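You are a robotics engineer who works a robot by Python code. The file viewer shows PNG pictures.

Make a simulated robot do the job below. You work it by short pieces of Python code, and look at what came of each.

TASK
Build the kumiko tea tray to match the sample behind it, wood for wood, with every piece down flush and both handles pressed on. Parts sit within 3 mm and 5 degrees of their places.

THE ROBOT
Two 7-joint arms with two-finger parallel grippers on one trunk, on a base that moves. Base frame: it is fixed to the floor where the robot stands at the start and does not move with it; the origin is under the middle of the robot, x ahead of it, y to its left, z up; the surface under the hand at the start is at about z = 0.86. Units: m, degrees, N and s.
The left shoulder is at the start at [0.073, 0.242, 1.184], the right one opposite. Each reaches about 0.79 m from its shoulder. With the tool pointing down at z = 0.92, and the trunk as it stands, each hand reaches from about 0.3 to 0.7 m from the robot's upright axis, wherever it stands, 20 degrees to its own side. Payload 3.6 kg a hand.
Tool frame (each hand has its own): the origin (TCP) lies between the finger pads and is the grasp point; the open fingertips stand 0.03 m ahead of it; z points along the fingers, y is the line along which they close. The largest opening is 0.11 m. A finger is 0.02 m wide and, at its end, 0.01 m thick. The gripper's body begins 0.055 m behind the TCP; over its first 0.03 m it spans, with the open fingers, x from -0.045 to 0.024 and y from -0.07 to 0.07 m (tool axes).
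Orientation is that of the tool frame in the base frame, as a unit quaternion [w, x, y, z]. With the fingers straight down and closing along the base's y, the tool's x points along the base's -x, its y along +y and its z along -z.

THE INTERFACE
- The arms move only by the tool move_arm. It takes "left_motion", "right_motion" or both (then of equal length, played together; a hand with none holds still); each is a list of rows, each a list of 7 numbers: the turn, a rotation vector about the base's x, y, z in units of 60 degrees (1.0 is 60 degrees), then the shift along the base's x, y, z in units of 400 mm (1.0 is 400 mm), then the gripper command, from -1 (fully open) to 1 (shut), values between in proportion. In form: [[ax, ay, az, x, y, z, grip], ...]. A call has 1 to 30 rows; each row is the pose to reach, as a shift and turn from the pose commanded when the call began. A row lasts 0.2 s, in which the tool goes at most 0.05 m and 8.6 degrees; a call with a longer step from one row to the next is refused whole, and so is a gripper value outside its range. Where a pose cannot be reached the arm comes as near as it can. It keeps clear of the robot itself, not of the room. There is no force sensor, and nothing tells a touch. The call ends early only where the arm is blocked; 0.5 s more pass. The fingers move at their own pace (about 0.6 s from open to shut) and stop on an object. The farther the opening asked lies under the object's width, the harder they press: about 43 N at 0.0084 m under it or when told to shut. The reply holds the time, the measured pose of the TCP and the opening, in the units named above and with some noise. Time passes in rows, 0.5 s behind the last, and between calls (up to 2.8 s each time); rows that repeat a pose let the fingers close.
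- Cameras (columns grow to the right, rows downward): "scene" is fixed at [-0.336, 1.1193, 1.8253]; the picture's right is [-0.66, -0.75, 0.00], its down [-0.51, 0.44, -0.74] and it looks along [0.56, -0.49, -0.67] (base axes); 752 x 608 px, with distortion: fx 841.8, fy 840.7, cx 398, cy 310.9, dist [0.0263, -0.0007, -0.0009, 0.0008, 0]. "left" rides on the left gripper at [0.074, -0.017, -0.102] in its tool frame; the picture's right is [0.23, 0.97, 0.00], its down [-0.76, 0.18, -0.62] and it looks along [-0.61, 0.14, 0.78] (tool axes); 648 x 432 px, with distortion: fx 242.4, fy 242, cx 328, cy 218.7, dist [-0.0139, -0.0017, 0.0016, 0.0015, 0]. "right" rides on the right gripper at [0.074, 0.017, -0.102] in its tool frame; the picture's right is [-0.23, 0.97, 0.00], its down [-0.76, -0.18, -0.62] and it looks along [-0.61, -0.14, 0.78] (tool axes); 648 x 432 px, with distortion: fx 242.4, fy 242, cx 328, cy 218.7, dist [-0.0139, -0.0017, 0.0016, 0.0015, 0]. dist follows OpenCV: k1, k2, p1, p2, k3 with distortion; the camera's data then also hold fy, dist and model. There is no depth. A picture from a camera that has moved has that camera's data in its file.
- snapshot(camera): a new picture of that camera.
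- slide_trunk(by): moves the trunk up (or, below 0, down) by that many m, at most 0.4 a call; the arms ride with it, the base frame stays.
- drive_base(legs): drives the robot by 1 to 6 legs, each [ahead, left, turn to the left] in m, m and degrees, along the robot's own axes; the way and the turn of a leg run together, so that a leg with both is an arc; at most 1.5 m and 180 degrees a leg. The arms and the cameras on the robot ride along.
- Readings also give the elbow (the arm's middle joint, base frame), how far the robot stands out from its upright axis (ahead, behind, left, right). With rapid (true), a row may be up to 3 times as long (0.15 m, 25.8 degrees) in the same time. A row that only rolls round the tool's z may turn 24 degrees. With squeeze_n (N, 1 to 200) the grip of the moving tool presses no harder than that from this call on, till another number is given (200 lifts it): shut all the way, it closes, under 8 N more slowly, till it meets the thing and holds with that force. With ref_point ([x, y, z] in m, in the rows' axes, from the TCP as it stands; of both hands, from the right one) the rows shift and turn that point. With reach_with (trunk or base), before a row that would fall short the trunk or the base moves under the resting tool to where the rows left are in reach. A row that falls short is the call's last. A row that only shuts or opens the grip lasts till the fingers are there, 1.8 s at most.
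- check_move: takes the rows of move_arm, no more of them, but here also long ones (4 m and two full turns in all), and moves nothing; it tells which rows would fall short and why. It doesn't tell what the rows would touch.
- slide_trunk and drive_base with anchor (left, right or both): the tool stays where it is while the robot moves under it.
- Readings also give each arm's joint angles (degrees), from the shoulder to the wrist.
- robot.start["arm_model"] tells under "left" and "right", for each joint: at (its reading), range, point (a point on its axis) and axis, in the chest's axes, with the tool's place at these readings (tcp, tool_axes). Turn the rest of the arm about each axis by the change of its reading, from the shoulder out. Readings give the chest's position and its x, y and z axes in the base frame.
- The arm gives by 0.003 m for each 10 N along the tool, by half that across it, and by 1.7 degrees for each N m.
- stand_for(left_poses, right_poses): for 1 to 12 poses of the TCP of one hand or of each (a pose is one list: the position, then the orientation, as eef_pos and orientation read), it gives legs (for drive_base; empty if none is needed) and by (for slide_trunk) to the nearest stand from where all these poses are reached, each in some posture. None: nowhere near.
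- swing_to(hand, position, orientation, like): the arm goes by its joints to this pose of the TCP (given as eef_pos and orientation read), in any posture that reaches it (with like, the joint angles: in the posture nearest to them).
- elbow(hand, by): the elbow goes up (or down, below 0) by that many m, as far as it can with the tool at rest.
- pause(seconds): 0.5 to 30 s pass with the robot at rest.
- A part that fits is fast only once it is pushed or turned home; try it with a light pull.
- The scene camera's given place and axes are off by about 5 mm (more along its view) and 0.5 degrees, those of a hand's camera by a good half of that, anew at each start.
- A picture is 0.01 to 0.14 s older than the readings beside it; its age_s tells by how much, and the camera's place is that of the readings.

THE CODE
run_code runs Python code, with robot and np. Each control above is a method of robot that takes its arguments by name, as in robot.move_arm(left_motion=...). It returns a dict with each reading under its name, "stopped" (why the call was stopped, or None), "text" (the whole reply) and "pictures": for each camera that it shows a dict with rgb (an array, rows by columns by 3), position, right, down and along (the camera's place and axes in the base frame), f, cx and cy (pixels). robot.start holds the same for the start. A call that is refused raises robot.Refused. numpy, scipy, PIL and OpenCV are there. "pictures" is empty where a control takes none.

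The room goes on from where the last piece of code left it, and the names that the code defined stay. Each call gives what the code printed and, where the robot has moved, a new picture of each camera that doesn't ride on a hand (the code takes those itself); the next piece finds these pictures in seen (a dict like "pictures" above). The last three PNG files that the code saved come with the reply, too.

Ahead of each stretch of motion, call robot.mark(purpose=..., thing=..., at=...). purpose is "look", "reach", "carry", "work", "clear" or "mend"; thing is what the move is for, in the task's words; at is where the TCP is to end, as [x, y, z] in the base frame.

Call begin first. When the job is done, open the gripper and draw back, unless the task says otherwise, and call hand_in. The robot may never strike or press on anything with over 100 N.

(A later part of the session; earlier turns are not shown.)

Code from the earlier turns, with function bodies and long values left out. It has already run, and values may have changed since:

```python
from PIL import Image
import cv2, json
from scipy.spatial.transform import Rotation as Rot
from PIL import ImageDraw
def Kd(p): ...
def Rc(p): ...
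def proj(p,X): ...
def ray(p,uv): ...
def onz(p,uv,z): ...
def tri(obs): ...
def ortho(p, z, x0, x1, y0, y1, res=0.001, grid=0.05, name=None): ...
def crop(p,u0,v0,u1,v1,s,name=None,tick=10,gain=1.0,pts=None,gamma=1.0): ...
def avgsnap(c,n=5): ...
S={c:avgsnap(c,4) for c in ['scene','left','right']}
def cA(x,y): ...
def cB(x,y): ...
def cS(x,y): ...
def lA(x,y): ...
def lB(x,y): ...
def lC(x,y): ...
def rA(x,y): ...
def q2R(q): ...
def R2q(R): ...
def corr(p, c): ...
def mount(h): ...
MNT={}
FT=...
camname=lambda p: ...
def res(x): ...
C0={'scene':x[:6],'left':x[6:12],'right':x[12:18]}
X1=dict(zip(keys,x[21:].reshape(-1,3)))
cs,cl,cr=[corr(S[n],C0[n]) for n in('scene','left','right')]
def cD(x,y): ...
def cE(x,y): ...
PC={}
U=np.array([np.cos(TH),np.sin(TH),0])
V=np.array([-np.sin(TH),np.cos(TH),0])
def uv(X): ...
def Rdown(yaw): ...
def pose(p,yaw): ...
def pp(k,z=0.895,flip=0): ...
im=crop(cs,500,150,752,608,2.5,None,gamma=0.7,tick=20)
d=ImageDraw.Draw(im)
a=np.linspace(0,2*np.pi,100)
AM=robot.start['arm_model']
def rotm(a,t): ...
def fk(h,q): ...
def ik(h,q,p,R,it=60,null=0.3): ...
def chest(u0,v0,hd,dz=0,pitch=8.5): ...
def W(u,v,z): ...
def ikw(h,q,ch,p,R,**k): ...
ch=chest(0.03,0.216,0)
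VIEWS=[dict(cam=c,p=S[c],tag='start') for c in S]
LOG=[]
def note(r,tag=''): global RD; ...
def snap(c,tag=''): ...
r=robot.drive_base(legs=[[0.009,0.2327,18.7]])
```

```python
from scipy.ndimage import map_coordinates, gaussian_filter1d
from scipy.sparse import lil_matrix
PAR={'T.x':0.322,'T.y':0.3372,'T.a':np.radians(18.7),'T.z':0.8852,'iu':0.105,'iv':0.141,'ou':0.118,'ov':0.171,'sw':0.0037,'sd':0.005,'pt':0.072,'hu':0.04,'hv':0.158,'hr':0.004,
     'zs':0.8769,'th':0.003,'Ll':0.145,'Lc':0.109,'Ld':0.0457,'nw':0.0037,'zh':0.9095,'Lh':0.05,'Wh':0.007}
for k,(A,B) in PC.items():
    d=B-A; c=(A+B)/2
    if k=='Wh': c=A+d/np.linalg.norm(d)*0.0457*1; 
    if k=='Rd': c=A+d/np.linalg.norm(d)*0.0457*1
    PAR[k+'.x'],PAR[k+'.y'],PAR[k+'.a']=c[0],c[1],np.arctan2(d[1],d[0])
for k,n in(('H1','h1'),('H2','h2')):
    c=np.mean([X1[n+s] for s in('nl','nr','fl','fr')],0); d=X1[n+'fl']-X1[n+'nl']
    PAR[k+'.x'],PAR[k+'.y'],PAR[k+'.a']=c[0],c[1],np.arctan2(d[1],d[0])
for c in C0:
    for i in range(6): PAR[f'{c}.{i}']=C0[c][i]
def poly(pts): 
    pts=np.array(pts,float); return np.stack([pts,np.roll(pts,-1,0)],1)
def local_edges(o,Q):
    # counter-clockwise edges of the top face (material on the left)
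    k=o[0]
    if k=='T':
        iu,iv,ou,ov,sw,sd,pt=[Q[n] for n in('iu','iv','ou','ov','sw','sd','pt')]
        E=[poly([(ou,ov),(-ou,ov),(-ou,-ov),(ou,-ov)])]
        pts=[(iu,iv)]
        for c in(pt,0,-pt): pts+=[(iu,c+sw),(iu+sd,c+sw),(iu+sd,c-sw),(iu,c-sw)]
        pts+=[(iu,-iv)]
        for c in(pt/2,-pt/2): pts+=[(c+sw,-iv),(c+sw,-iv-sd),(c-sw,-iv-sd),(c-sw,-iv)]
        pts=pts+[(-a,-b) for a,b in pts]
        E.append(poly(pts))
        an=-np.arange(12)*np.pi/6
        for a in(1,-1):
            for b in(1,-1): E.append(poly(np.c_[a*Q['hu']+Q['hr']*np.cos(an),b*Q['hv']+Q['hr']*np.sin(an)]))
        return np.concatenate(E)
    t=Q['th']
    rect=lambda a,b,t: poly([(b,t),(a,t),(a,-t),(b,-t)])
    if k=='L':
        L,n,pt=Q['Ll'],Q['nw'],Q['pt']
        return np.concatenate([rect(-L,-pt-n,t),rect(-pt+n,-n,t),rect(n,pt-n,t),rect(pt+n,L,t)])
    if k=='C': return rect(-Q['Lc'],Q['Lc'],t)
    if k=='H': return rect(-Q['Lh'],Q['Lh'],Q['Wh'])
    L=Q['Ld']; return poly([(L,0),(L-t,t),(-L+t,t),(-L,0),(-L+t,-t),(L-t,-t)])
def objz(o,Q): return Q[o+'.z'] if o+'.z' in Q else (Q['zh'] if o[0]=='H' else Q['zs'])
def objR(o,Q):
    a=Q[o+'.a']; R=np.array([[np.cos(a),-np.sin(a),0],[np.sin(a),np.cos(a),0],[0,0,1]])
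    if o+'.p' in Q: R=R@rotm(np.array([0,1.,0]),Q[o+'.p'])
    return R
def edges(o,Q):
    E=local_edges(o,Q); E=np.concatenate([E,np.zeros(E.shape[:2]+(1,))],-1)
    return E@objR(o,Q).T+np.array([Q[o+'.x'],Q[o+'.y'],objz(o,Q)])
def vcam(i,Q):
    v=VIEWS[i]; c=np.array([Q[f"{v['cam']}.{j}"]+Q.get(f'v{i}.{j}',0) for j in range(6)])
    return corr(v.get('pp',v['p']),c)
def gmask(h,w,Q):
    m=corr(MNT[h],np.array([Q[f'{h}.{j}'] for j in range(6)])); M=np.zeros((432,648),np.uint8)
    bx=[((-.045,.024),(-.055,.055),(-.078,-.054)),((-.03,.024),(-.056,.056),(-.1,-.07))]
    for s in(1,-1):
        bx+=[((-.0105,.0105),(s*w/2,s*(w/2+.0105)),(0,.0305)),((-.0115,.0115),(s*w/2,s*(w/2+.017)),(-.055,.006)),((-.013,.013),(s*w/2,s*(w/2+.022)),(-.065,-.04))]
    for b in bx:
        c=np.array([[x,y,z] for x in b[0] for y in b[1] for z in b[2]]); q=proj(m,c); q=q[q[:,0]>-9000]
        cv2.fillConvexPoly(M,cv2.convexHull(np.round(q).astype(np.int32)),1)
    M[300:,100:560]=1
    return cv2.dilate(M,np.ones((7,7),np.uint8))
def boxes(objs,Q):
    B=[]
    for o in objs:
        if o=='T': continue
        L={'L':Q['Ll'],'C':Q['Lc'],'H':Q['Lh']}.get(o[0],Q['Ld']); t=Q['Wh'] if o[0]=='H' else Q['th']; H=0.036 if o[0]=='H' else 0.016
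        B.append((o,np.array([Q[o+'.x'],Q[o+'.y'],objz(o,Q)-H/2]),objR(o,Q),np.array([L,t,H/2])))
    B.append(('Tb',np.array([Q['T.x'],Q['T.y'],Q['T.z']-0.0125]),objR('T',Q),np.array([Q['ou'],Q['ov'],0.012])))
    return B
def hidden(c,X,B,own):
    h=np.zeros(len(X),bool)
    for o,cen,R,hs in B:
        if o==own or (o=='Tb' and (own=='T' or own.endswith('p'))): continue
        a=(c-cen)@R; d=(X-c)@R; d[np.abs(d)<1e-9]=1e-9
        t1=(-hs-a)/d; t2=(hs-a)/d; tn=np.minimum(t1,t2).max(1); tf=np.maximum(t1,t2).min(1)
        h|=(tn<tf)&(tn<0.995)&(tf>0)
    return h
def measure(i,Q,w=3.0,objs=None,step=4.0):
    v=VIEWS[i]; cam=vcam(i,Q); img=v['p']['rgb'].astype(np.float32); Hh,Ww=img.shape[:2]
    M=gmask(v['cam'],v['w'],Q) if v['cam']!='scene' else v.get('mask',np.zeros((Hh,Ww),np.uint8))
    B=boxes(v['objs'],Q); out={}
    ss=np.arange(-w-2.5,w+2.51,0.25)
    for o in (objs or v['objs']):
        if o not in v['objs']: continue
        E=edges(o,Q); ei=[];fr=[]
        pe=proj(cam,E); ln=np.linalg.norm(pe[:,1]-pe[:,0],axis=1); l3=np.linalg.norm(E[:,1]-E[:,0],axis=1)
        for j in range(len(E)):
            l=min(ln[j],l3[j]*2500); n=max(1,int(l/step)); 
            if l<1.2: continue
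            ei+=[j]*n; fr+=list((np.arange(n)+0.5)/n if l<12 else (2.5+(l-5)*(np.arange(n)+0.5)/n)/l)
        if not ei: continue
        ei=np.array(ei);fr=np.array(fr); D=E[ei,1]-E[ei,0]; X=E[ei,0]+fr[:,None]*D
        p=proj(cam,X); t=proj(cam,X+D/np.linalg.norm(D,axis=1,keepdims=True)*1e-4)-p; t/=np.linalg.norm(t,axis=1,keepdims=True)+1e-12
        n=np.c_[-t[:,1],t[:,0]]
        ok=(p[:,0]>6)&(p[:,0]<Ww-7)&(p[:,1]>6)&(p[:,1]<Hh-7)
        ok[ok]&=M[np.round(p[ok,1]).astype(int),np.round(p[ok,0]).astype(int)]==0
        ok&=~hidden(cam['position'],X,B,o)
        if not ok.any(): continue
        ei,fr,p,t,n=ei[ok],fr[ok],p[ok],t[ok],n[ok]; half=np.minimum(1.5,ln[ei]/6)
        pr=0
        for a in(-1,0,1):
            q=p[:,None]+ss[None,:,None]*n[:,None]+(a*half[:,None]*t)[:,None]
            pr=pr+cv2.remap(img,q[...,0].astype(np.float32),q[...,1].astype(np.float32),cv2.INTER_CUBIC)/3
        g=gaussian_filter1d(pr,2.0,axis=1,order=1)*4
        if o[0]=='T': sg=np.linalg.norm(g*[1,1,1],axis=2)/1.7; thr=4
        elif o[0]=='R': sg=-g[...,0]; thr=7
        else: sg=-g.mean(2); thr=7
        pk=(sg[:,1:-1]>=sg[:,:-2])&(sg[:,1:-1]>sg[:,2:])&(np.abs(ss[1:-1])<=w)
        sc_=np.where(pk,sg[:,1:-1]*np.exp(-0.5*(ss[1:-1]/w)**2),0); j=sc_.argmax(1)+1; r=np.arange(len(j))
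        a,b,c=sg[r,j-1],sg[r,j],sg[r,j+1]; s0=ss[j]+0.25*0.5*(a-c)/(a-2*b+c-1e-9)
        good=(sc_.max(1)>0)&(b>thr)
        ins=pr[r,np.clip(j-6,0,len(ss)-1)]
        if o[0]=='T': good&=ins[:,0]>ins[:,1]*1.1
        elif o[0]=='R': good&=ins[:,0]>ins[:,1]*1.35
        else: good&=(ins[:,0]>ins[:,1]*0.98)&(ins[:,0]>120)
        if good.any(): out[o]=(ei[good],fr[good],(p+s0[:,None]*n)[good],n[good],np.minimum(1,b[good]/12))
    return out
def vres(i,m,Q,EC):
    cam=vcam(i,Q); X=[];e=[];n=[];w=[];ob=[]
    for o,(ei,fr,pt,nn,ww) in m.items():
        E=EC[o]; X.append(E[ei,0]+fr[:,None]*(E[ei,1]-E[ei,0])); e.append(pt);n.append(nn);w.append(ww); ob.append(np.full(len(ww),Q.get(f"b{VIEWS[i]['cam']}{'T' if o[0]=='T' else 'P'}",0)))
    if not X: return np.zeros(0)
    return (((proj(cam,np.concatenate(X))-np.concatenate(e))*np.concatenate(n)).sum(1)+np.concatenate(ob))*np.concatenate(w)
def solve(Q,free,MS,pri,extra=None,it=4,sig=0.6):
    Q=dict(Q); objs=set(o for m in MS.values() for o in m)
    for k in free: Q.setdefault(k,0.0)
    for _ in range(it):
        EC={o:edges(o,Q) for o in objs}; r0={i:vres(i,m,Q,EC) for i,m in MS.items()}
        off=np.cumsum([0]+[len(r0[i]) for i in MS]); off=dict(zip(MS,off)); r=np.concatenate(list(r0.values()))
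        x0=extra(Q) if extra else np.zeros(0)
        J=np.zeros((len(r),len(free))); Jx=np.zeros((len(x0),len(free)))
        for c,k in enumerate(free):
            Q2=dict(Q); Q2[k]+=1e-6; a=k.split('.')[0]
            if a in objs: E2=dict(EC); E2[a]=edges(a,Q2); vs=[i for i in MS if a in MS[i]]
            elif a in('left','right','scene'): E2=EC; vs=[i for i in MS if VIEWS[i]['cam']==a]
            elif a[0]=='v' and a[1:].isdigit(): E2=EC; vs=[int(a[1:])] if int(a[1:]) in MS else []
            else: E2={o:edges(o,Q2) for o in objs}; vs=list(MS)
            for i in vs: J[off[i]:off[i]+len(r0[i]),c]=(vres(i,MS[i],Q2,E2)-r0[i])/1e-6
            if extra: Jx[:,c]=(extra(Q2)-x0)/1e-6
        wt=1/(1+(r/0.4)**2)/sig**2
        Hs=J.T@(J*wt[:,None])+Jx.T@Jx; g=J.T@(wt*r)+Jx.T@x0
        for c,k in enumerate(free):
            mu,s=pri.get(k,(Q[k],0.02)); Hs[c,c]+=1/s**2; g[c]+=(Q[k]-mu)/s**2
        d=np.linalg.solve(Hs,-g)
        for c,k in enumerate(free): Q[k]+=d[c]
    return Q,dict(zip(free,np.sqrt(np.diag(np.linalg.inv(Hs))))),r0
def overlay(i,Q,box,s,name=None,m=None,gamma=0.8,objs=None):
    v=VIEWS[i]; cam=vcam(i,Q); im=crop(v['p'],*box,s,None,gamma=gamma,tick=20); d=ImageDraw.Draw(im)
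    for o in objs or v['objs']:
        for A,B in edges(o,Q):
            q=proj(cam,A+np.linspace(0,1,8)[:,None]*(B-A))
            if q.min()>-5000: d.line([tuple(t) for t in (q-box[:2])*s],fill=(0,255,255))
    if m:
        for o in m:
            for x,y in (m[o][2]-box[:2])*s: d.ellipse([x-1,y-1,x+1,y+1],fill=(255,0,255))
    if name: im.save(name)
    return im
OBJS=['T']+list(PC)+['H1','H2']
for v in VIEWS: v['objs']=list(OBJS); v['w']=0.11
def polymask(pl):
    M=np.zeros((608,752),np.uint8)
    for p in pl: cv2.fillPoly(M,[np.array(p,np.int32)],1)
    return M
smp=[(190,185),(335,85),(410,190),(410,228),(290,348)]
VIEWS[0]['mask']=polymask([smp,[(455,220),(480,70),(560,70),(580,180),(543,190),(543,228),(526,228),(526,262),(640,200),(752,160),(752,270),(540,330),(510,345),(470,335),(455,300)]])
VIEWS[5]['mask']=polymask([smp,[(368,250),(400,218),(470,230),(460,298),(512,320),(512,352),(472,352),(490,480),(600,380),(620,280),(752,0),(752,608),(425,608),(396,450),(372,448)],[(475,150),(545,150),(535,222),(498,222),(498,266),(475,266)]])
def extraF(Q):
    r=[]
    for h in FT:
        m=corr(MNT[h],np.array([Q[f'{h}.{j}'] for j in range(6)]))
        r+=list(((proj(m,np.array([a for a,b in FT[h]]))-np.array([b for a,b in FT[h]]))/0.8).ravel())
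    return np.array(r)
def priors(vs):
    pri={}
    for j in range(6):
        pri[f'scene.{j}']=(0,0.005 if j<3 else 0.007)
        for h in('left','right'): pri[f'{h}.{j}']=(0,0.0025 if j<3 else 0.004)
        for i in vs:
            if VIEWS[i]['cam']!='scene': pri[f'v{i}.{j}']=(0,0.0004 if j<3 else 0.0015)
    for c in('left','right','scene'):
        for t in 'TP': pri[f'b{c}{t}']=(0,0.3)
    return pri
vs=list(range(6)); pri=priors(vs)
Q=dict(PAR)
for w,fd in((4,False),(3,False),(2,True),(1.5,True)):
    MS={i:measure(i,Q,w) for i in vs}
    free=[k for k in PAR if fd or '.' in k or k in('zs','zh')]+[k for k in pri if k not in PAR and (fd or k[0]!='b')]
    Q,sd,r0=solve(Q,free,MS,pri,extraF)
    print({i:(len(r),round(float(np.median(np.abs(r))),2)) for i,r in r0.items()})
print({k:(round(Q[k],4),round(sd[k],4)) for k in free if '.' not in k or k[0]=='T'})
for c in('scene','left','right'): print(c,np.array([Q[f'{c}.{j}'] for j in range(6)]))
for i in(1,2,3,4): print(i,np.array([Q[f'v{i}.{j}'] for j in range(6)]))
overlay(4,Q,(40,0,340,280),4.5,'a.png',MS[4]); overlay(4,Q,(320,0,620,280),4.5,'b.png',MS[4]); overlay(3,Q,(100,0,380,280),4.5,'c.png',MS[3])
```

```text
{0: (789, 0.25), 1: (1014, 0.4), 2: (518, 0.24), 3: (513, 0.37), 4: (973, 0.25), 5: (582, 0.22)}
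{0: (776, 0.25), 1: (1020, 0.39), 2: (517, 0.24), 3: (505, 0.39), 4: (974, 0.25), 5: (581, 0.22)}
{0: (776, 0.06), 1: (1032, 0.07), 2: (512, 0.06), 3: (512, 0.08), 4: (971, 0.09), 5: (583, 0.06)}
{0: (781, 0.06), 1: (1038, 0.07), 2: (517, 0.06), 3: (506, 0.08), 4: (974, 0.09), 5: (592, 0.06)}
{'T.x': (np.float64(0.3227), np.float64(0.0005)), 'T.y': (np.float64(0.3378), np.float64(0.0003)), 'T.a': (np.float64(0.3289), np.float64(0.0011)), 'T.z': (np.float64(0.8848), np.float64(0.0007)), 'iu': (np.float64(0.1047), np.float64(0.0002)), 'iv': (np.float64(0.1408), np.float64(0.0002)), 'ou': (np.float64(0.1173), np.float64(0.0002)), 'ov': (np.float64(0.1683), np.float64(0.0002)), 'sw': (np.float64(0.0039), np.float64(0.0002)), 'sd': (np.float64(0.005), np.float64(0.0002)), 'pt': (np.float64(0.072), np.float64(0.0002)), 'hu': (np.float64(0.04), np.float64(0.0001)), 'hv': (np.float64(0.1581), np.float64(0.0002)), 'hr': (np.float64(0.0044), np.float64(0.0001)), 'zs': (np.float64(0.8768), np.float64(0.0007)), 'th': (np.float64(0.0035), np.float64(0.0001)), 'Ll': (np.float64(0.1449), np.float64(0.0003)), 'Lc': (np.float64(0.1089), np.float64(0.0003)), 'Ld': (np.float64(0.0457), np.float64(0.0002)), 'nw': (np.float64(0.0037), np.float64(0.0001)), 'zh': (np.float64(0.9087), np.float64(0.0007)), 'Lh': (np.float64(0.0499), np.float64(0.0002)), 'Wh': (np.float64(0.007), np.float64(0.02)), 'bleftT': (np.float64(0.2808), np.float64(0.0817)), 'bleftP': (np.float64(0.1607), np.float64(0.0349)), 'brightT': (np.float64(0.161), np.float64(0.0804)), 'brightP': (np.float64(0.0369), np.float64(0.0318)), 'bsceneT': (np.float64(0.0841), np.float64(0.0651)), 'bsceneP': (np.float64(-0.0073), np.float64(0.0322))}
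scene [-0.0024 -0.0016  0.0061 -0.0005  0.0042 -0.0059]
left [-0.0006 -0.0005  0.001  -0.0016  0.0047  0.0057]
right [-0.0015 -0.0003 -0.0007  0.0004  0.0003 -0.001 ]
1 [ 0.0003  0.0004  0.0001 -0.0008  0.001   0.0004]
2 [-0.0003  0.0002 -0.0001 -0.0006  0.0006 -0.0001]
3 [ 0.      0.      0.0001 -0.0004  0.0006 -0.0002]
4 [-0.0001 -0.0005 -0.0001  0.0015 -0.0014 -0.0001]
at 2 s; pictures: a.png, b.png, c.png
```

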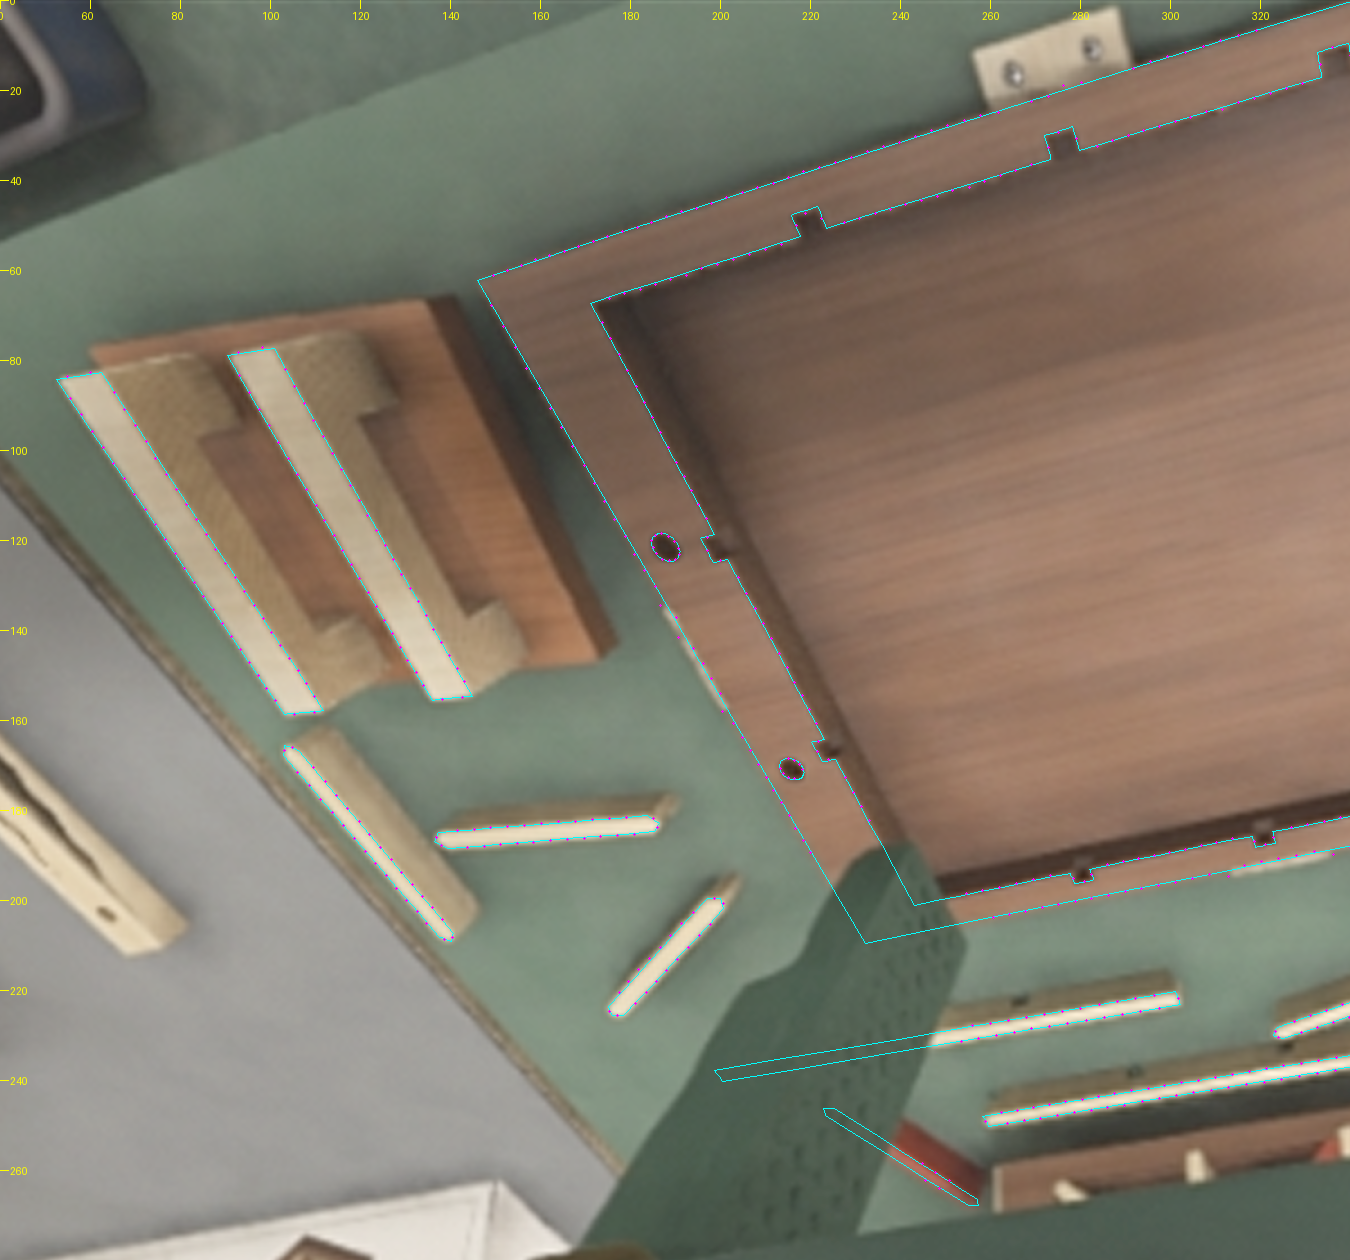

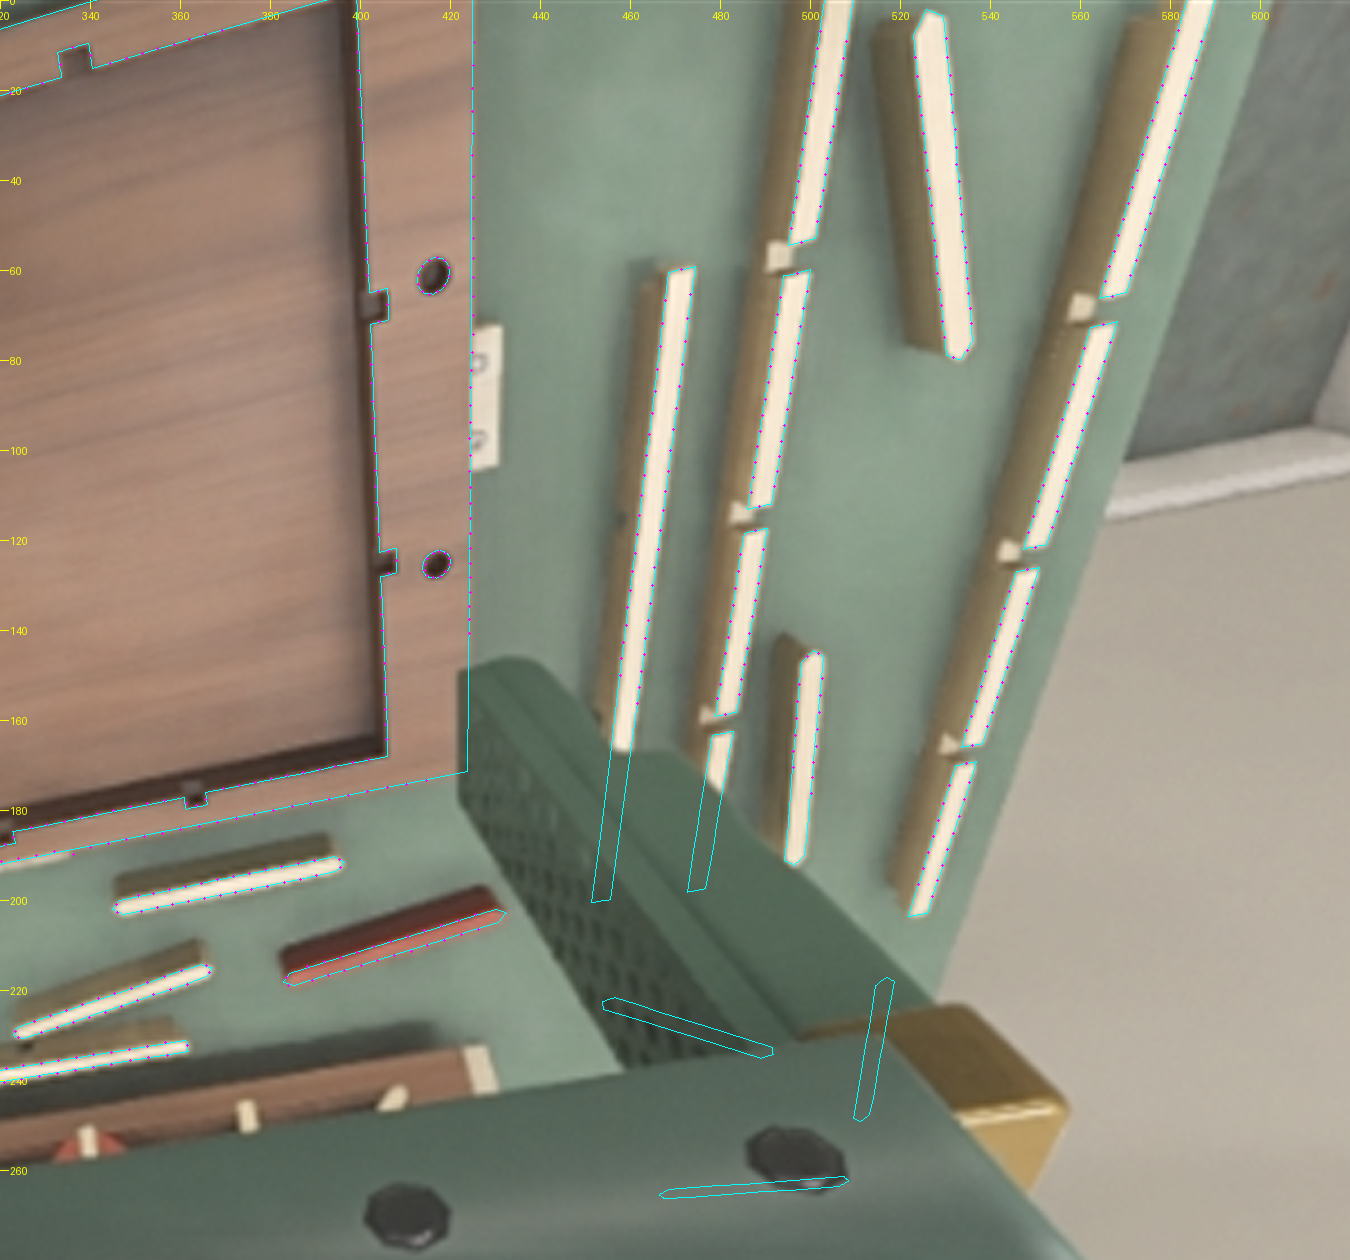

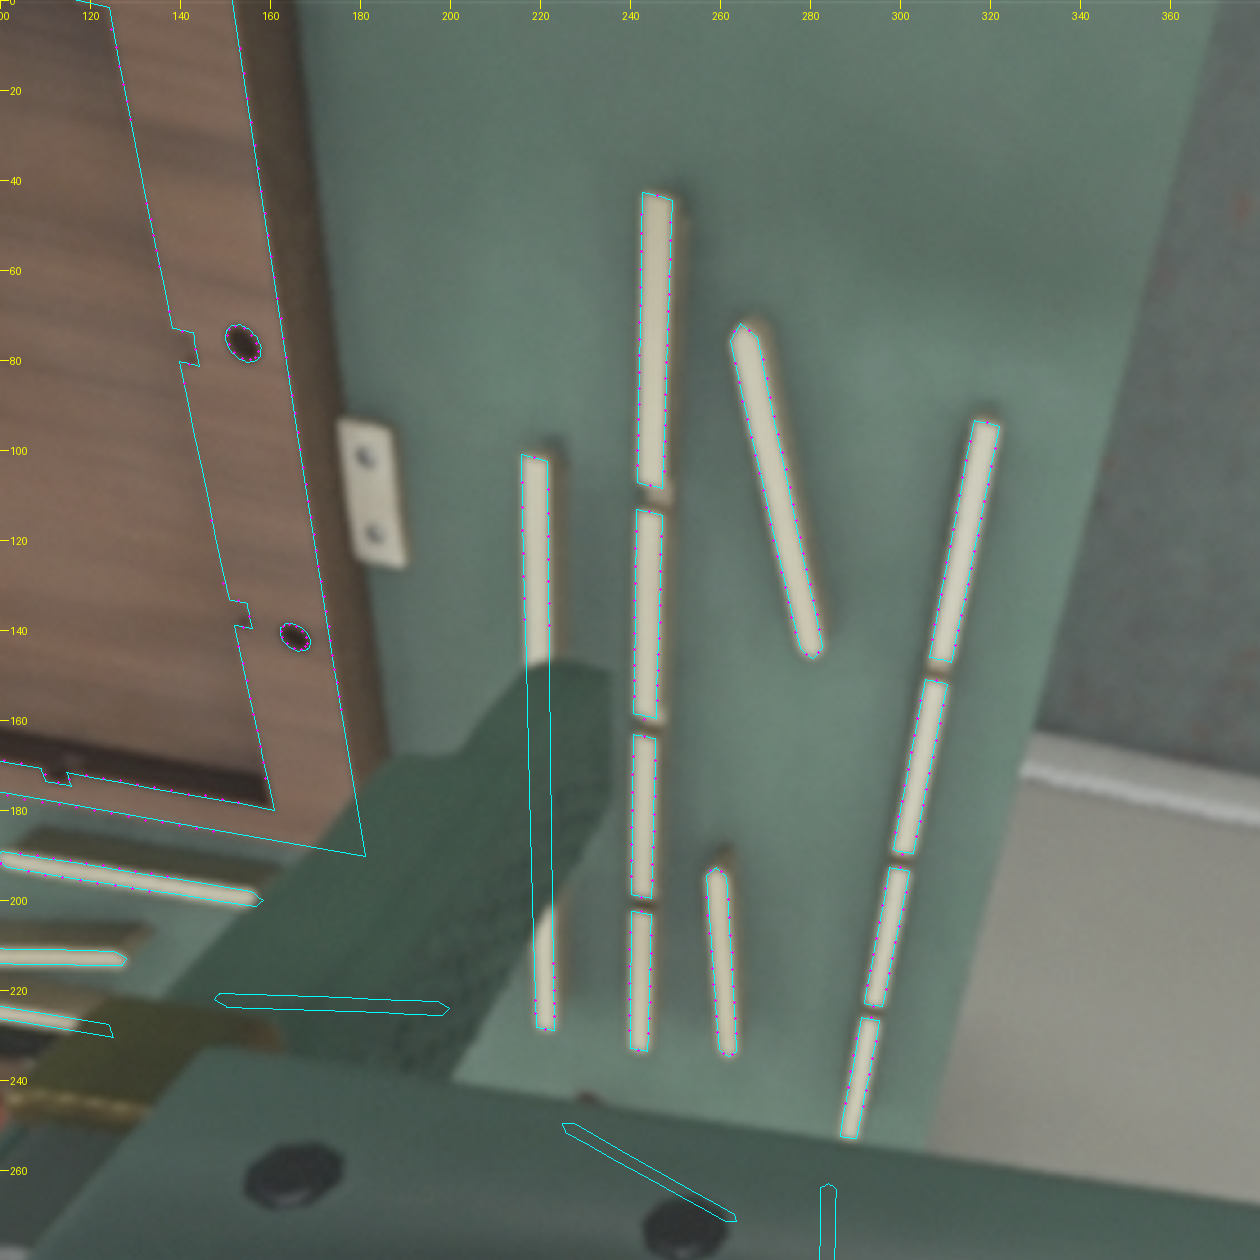

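```python
Q['Hw']=Q.pop('Wh'); PAR['Hw']=PAR.pop('Wh')
import inspect
_le=local_edges
def local_edges(o,Q):
    if o[0]=='H':
        L,t=Q['Lh'],Q['Hw']; return poly([(L,t),(-L,t),(-L,-t),(L,-t)])
    return _le(o,Q)
def boxes(objs,Q):
    B=[]
    for o in objs:
        if o=='T': continue
        L={'L':Q['Ll'],'C':Q['Lc'],'H':Q['Lh']}.get(o[0],Q['Ld']); t=Q['Hw'] if o[0]=='H' else Q['th']; H=0.036 if o[0]=='H' else 0.016
        B.append((o,np.array([Q[o+'.x'],Q[o+'.y'],objz(o,Q)-H/2]),objR(o,Q),np.array([L,t,H/2])))
    B.append(('Tb',np.array([Q['T.x'],Q['T.y'],Q['T.z']-0.0125]),objR('T',Q),np.array([Q['ou'],Q['ov'],0.012])))
    return B
def oframe(o,Q): return np.array([Q[o+'.x'],Q[o+'.y'],objz(o,Q)]),objR(o,Q)
def plane_view(i,Q,org,ax,up,a0,a1,b0,b1,res=0.0002,gamma=0.8,grid=0.005):
    cam=vcam(i,Q); a=np.arange(a0,a1,res); b=np.arange(b1,b0,-res)
    X=org+a[None,:,None]*ax+b[:,None,None]*up; q=proj(cam,X).astype(np.float32)
    im=cv2.remap(VIEWS[i]['p']['rgb'],q[...,0],q[...,1],cv2.INTER_CUBIC); im=Image.fromarray((255*(im/255)**gamma).astype(np.uint8)); d=ImageDraw.Draw(im)
    for y in np.arange(np.ceil(b0/grid)*grid,b1,grid):
        r=(b1-y)/res; d.line([(0,r),(10,r)],fill='yellow'); d.text((12,r-5),f'{y*1000:.0f}',fill='yellow')
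        for x in np.arange(np.ceil(a0/grid)*grid,a1,grid): d.point(((x-a0)/res,r),fill='cyan')
    for x in np.arange(np.ceil(a0/grid/2)*grid*2,a1,grid*2): c=(x-a0)/res; d.line([(c,0),(c,8)],fill='yellow'); d.text((c-8,9),f'{x*1000:.0f}',fill='yellow')
    return im
def side(i,o,a0,a1,b0=-0.025,b1=0.008,t=None,**k):
    c,R=oframe(o,Q); s=np.sign((vcam(i,Q)['position']-c)@R[:,1]); t=t or (Q['Hw'] if o[0]=='H' else Q['th'])
    return plane_view(i,Q,c+R[:,1]*s*t,R[:,0],R[:,2],a0,a1,b0,b1,**k)
def stack(ims,name):
    im=Image.new('RGB',(max(i.width for i in ims),sum(i.height+4 for i in ims))); y=0
    for i in ims: im.paste(i,(0,y)); y+=i.height+4
    im.save(name)
c,R=oframe('T',Q)
stack([side(0,'L2',-0.155,0.155),side(4,'L2',-0.155,0.155),side(0,'C1',-0.155,0.155),side(4,'C3',-0.155,0.155),side(0,'Rb',-0.155,0.155),
       plane_view(4,Q,c+R[:,0]*Q['iu'],R[:,1],R[:,2],-0.155,0.155,-0.025,0.008,gamma=0.5),side(4,'H1',-0.155,0.155,-0.055)],'a.png')
for o in OBJS: c,R=oframe(o,Q); print(o,uv(c),round((np.degrees(Q[o+'.a'])-18.7+90)%180-90,2))
```

```text
T [0.414  0.2165] 0.14
L1 [0.4642 0.4765] 0.1
L2 [0.4964 0.566 ] 0.01
C1 [0.4972 0.4424] -1.14
C3 [0.6455 0.1597] 89.67
C2 [0.592  0.0517] 89.18
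Wa [0.8024 0.5296] 83.38
Wb [0.5596 0.5073] 6.37
Wc [0.3859 0.5129] 18.55
Wd [0.5659 0.2957] -88.98
We [0.6142 0.24  ] -78.67
Wf [ 0.4598 -0.0527] 81.74
Wg [ 0.4507 -0.1247] -0.47
Wh [ 0.5251 -0.0433] -61.05
Ra [0.7185 0.5662] 6.09
Rb [0.6848 0.4839] 57.69
Rc [0.6116 0.3584] -80.07
Rd [0.6602 0.0014] 27.92
H1 [ 0.347  -0.0148] -7.89
H2 [ 0.3397 -0.0663] -7.9
at 2 s; pictures: a.png
```

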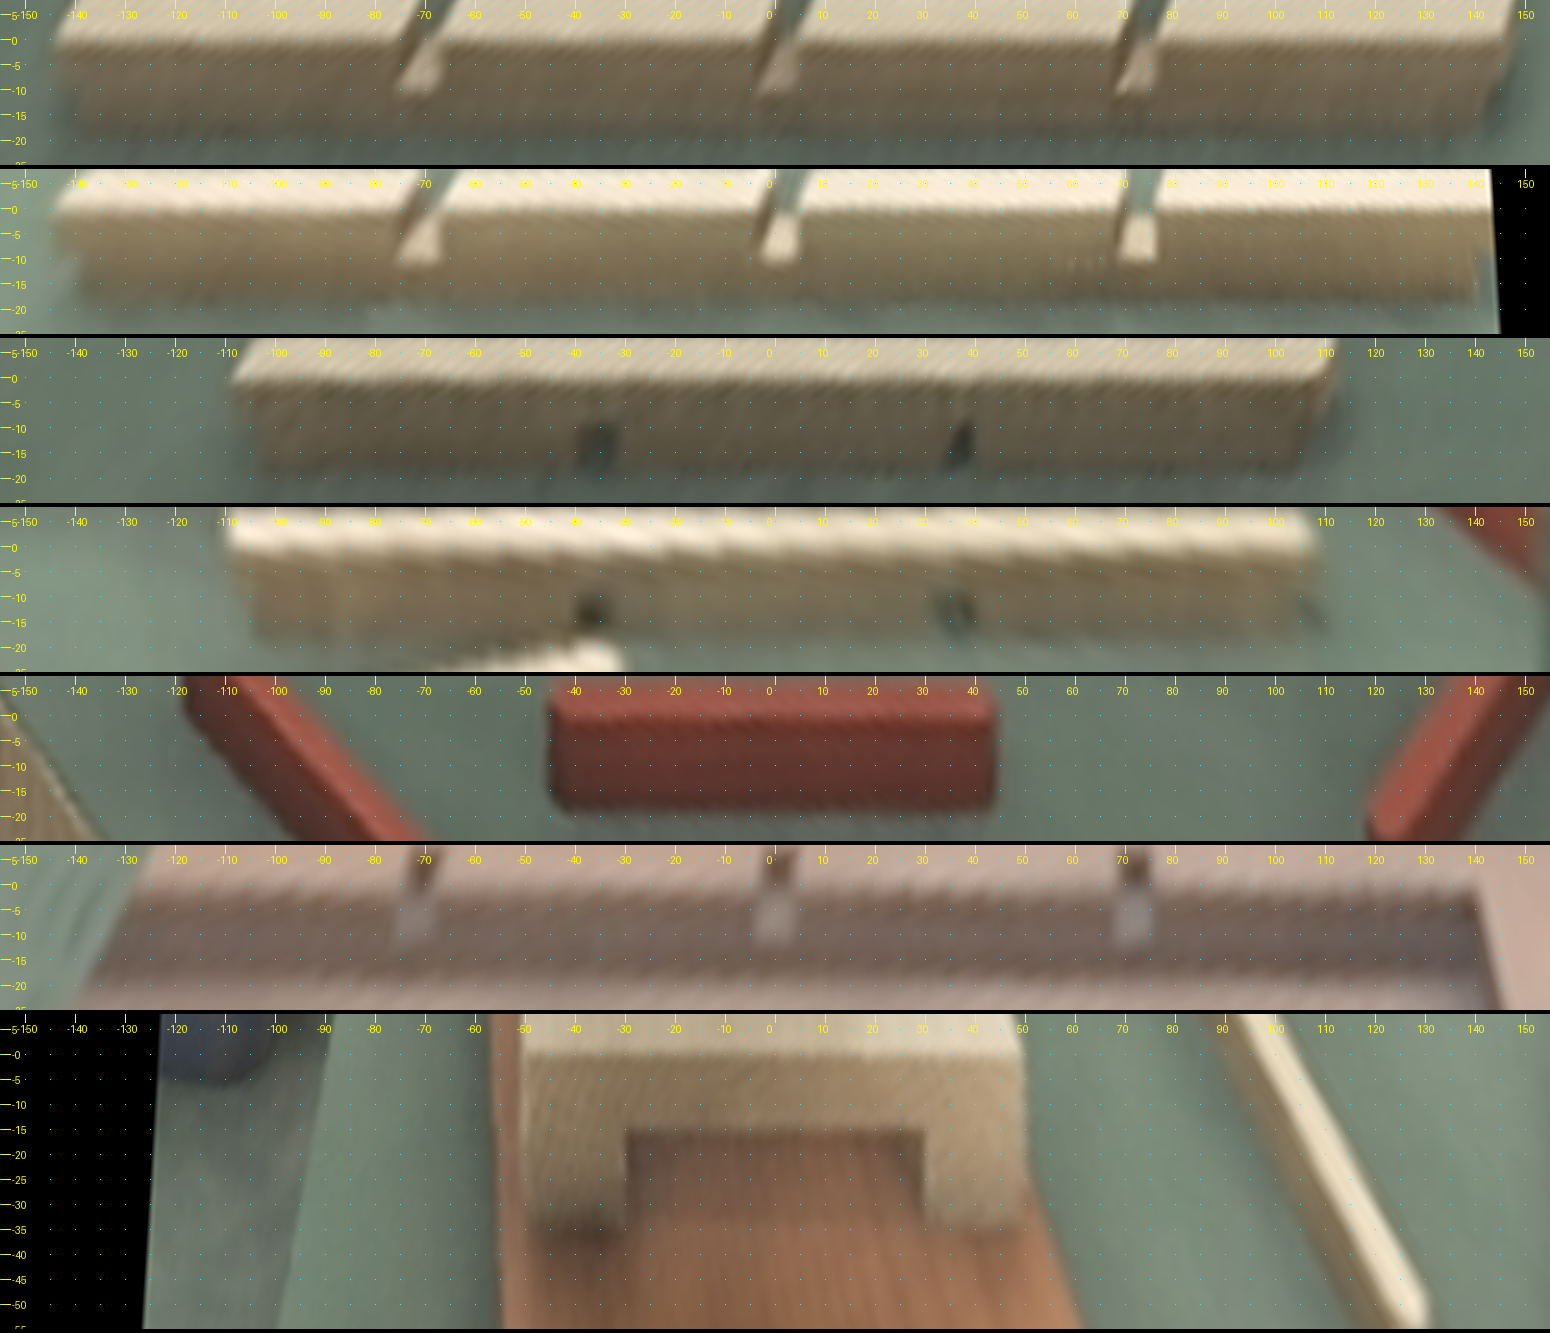

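```python
def G(w): return float(np.clip(1-w/0.055,-1,1))
def tool_from_cam(h,p,c=None):
    m=MNT[h] if c is None else corr(MNT[h],c)
    R=Rc(p).T@Rc(m); return p['position']-R@m['position'],R
def meas_pose(h,r=None):
    r=r or RD; return np.array(r[h+'_eef_pos']),q2R(r[h+'_orientation'])
CMD={}
for h,i in(('left',3),('right',4)):
    a,Ra=tool_from_cam(h,vcam(i,Q),np.array([Q[f'{h}.{j}'] for j in range(6)])); b,Rb=meas_pose(h)
    print(a,b,Rot.from_matrix(Ra@Rdown(18.7).T).as_rotvec(degrees=True),Rot.from_matrix(Rb@Rdown(18.7).T).as_rotvec(degrees=True))
    CMD[h]=dict(p=(a+b)/2,R=Rdown(18.73),g=-1.0)
def path(h,wps,acc=0.5):
    # wps: dicts p,R,g,v (m/s on the way to it),r (corner radius at it)
    c=CMD[h]; K=[np.r_[c['p'],0,0,0,c['g']]]; Rp=c['R']; 
    for w in wps:
        R=w.get('R',Rp); rv=Rot.from_matrix(R@c['R'].T).as_rotvec(); n=np.linalg.norm(rv)
        if n>1e-6:
            alt=rv*(n-2*np.pi)/n
            if np.linalg.norm(alt-K[-1][3:6])<np.linalg.norm(rv-K[-1][3:6]): rv=alt
        K.append(np.r_[w.get('p',K[-1][:3]),rv,w.get('g',K[-1][6])]); Rp=R
    K=np.array(K); met=lambda d: np.maximum(np.maximum(np.linalg.norm(d[...,:3],axis=-1),np.linalg.norm(d[...,3:6],axis=-1)*0.33),np.abs(d[...,6])*0.03)
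    Ls=np.maximum(met(np.diff(K,axis=0)),1e-6); pts=[K[0]]; vl=[]
    for j in range(1,len(K)):
        v=wps[j-1].get('v',0.235)
        if j<len(K)-1:
            r=wps[j-1].get('r',0.03); a=K[j]+(K[j-1]-K[j])*min(r/Ls[j-1],0.5 if j>1 else 0.8); b=K[j]+(K[j+1]-K[j])*min(r/Ls[j],0.5 if j<len(K)-2 else 0.8)
        else: a=b=K[j]
        s=pts[-1]
        for t in np.linspace(0,1,41)[1:]: pts.append(s+(a-s)*t); vl.append(v)
        if j<len(K)-1:
            v2=wps[j].get('v',0.235)
            for t in np.linspace(0,1,21)[1:]: pts.append((1-t)**2*a+2*t*(1-t)*K[j]+t*t*b); vl.append(min(v+(v2-v)*t,0.18))
    pts=np.array(pts); ds=met(np.diff(pts,axis=0))+1e-9; vv=np.r_[0.02,vl]; vv[0]=min(vv[0],vl[0]); vv[-1]=min(vv[-1],0.015)
    for j in range(1,len(vv)): vv[j]=min(vv[j],np.sqrt(vv[j-1]**2+2*acc*ds[j-1]))
    for j in range(len(vv)-2,-1,-1): vv[j]=min(vv[j],np.sqrt(vv[j+1]**2+2*acc*ds[j]))
    T=np.r_[0,np.cumsum(ds/((vv[1:]+vv[:-1])/2))]
    return pts,T
def rows_of(h,pts,T,n,delay=0,total=None):
    t=np.clip((np.arange(1,(total or n)+1)-delay)/n,0,1)*T[-1]
    X=np.array([np.interp(t,T,pts[:,k]) for k in range(7)]).T
    return np.c_[np.degrees(X[:,3:6])/60,(X[:,:3]-CMD[h]['p'])/0.4,np.clip(X[:,6],-1,1)]
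def plan(left=None,right=None,tail=None,delay=None):
    W_={h:w for h,w in(('left',left),('right',right)) if w}; PT={h:path(h,w) for h,w in W_.items()}; delay=delay or {}
    ns={h:int(np.ceil(PT[h][1][-1]/0.2)) for h in PT}; n=max(ns[h]+delay.get(h,0) for h in PT)
    out={h:rows_of(h,*PT[h],ns[h],delay.get(h,0),n) for h in PT}
    if tail:
        for h in out:
            r=out[h][-1].copy(); r[6]=tail.get(h,r[6]); out[h]=np.vstack([out[h],r])
    return out
def check(rows):
    r=robot.check_move(**{h+'_motion':v.tolist() for h,v in rows.items()}); print('check:',len(list(rows.values())[0]),'rows;',r['text'][:900]); return r
def run(rows,tag='',**kw):
    r=robot.move_arm(**{h+'_motion':v.tolist() for h,v in rows.items()},**kw); note(r,tag)
    for h,v in rows.items():
        c=CMD[h]; c['p']=c['p']+v[-1,3:6]*0.4; c['R']=Rot.from_rotvec(v[-1,:3]*60,degrees=True).as_matrix()@c['R']; c['g']=float(v[-1,6])
        p,R=meas_pose(h)
        print(tag,h,'t',r['clock'],'uvz',uv(p),round(p[2],4),'err mm',np.round((p-c['p'])*1000,1),'deg',np.round(Rot.from_matrix(R@c['R'].T).as_rotvec(degrees=True),2),'w',r[h+'_width'],'q',np.round(r[h+'_joint angles']))
    LOG[-1][1]['cmd']={h:dict(CMD[h]) for h in CMD}
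    if r['stopped']: print('STOPPED',r['stopped'],r['text'])
    return r
def Ry(y): return Rdown(18.7+y)
def yaw_of(o,near=-45): 
    y=np.degrees(Q[o+'.a'])-18.7; return (y-near+90)%180-90+near
def at(p): return [round(float(v),4) for v in p]
ZT=Q['zs']-0.018; ZG=ZT+0.005+0.03
c,_=oframe('L1',Q); c[2]=ZG
rows=plan(left=[dict(p=c+[0,0,0.09],R=Ry(yaw_of('L1')),g=G(0.022),r=0.05),dict(p=c+[0,0,0.035])],right=[dict(p=W(0.45,-0.03,1.04),R=Ry(0))])
r=check(rows); print(r.keys())
```

```text
[0.1557 0.6621 1.1045] [0.1556 0.6618 1.1041] [-0.1122  0.0355  0.0762] [-0.1316  0.0944  0.0552]
[0.289  0.3734 1.135 ] [0.2888 0.3735 1.135 ] [-0.1027  0.1334  0.1867] [-0.2447  0.0758  0.0552]
check: 9 rows; every row is in reach
dict_keys(['stopped', 'text', 'every row is in reach', 'pictures'])
at 2 s; pictures: scene
```

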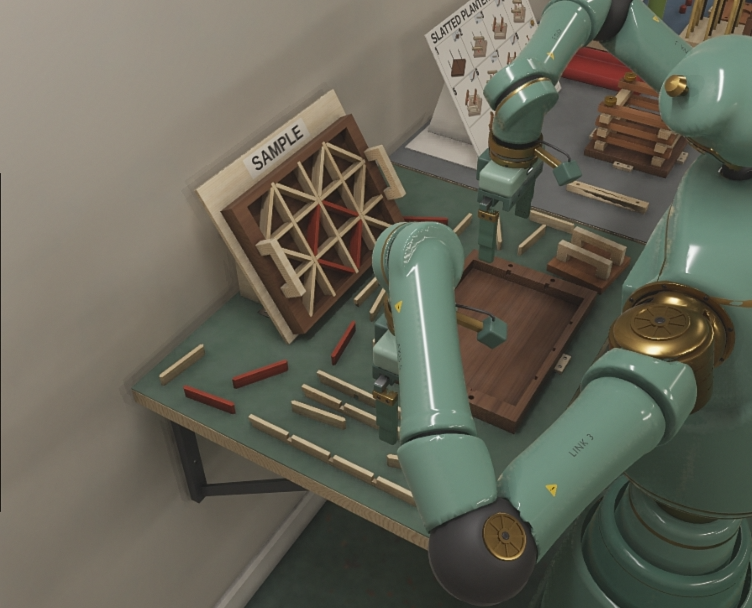

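```python
def snap(c,tag='',objs=None):
    p=robot.snapshot(camera=c)['pictures'][c]
    VIEWS.append(dict(cam=c,p=p,tag=tag,rd=LOG[-1][1],objs=list(objs or OBJS),w=RD.get(c+'_width',0))); return len(VIEWS)-1
def show(i,name,s=2): 
    a=VIEWS[i]['p']['rgb']; Image.fromarray(a).resize((a.shape[1]*s,a.shape[0]*s),Image.LANCZOS).save(name)
robot.mark(purpose='reach',thing='long strip',at=at(c))
r=run(rows,'hoverL1'); print(r['text']); print(r['pictures'].keys())
iL=snap('left','hoverL1'); iR=snap('right','park')
for h,i in(('left',iL),('right',iR)):
    a,Ra=tool_from_cam(h,VIEWS[i]['p']); print(h,(a-CMD[h]['p'])*1000,Rot.from_matrix(Ra@CMD[h]['R'].T).as_rotvec(degrees=True))
overlay(iL,Q,(0,0,648,432),2.2,'a.png'); overlay(iR,Q,(0,0,648,432),2.2,'b.png')
```

```text
hoverL1 left t 5.1 uvz [0.4646 0.4744] 0.9283 err mm [ 1.  -1.9 -0.5] deg [0.19 0.26 0.08] w 0.0219 q [  58.   51.  -54.  120.  118. -131.  106.]
hoverL1 right t 5.1 uvz [ 0.4498 -0.0318] 1.0406 err mm [ 0.3 -1.8  0.6] deg [-0.13  0.09  0.06] w 0.1098 q [ 125.   60. -112.  124. -110.  101. -150.]
clock: 5.1
left_eef_pos: [0.288, 0.5983, 0.9283]
left_orientation: [-0.002, -0.164, 0.986, 0.002]
left_width: 0.0219
left_joint angles: [58.3, 51.3, -53.8, 119.8, 118.0, -131.2, 106.1]
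left_elbow: [0.0532, 0.756, 1.0594]
right_eef_pos: [0.4362, 0.1141, 1.0406]
right_orientation: [-0.001, -0.163, 0.987, -0.001]
right_width: 0.1098
right_joint angles: [125.4, 59.9, -112.1, 124.0, -109.6, 101.2, -150.4]
right_elbow: [0.3576, -0.1609, 1.2596]
left joints allow a turn about the tool's z of: [290.0, -70.0]
right joints allow a turn about the tool's z of: [360.0, -20.0]
trunk travel left (down, up): [-0.3, 0.463]
robot x, y, heading: [-0.0293, 0.2285, 18.7]
stands out: [0.474, 0.284, 0.545, 0.568]
chest position: [0.0216, 0.2483, 1.1877]
chest axes: [[0.9363, 0.3184, -0.1479], [-0.3219, 0.9468, 0.0], [0.14, 0.0477, 0.989]]
dict_keys([])
left [ 1.0801 -0.4024 -1.2835] [ 0.1512  0.1091 -0.0968]
right [1.0977 0.3385 0.2117] [0.026  0.1458 0.174 ]
at 5 s; pictures: scene, a.png, b.png
```

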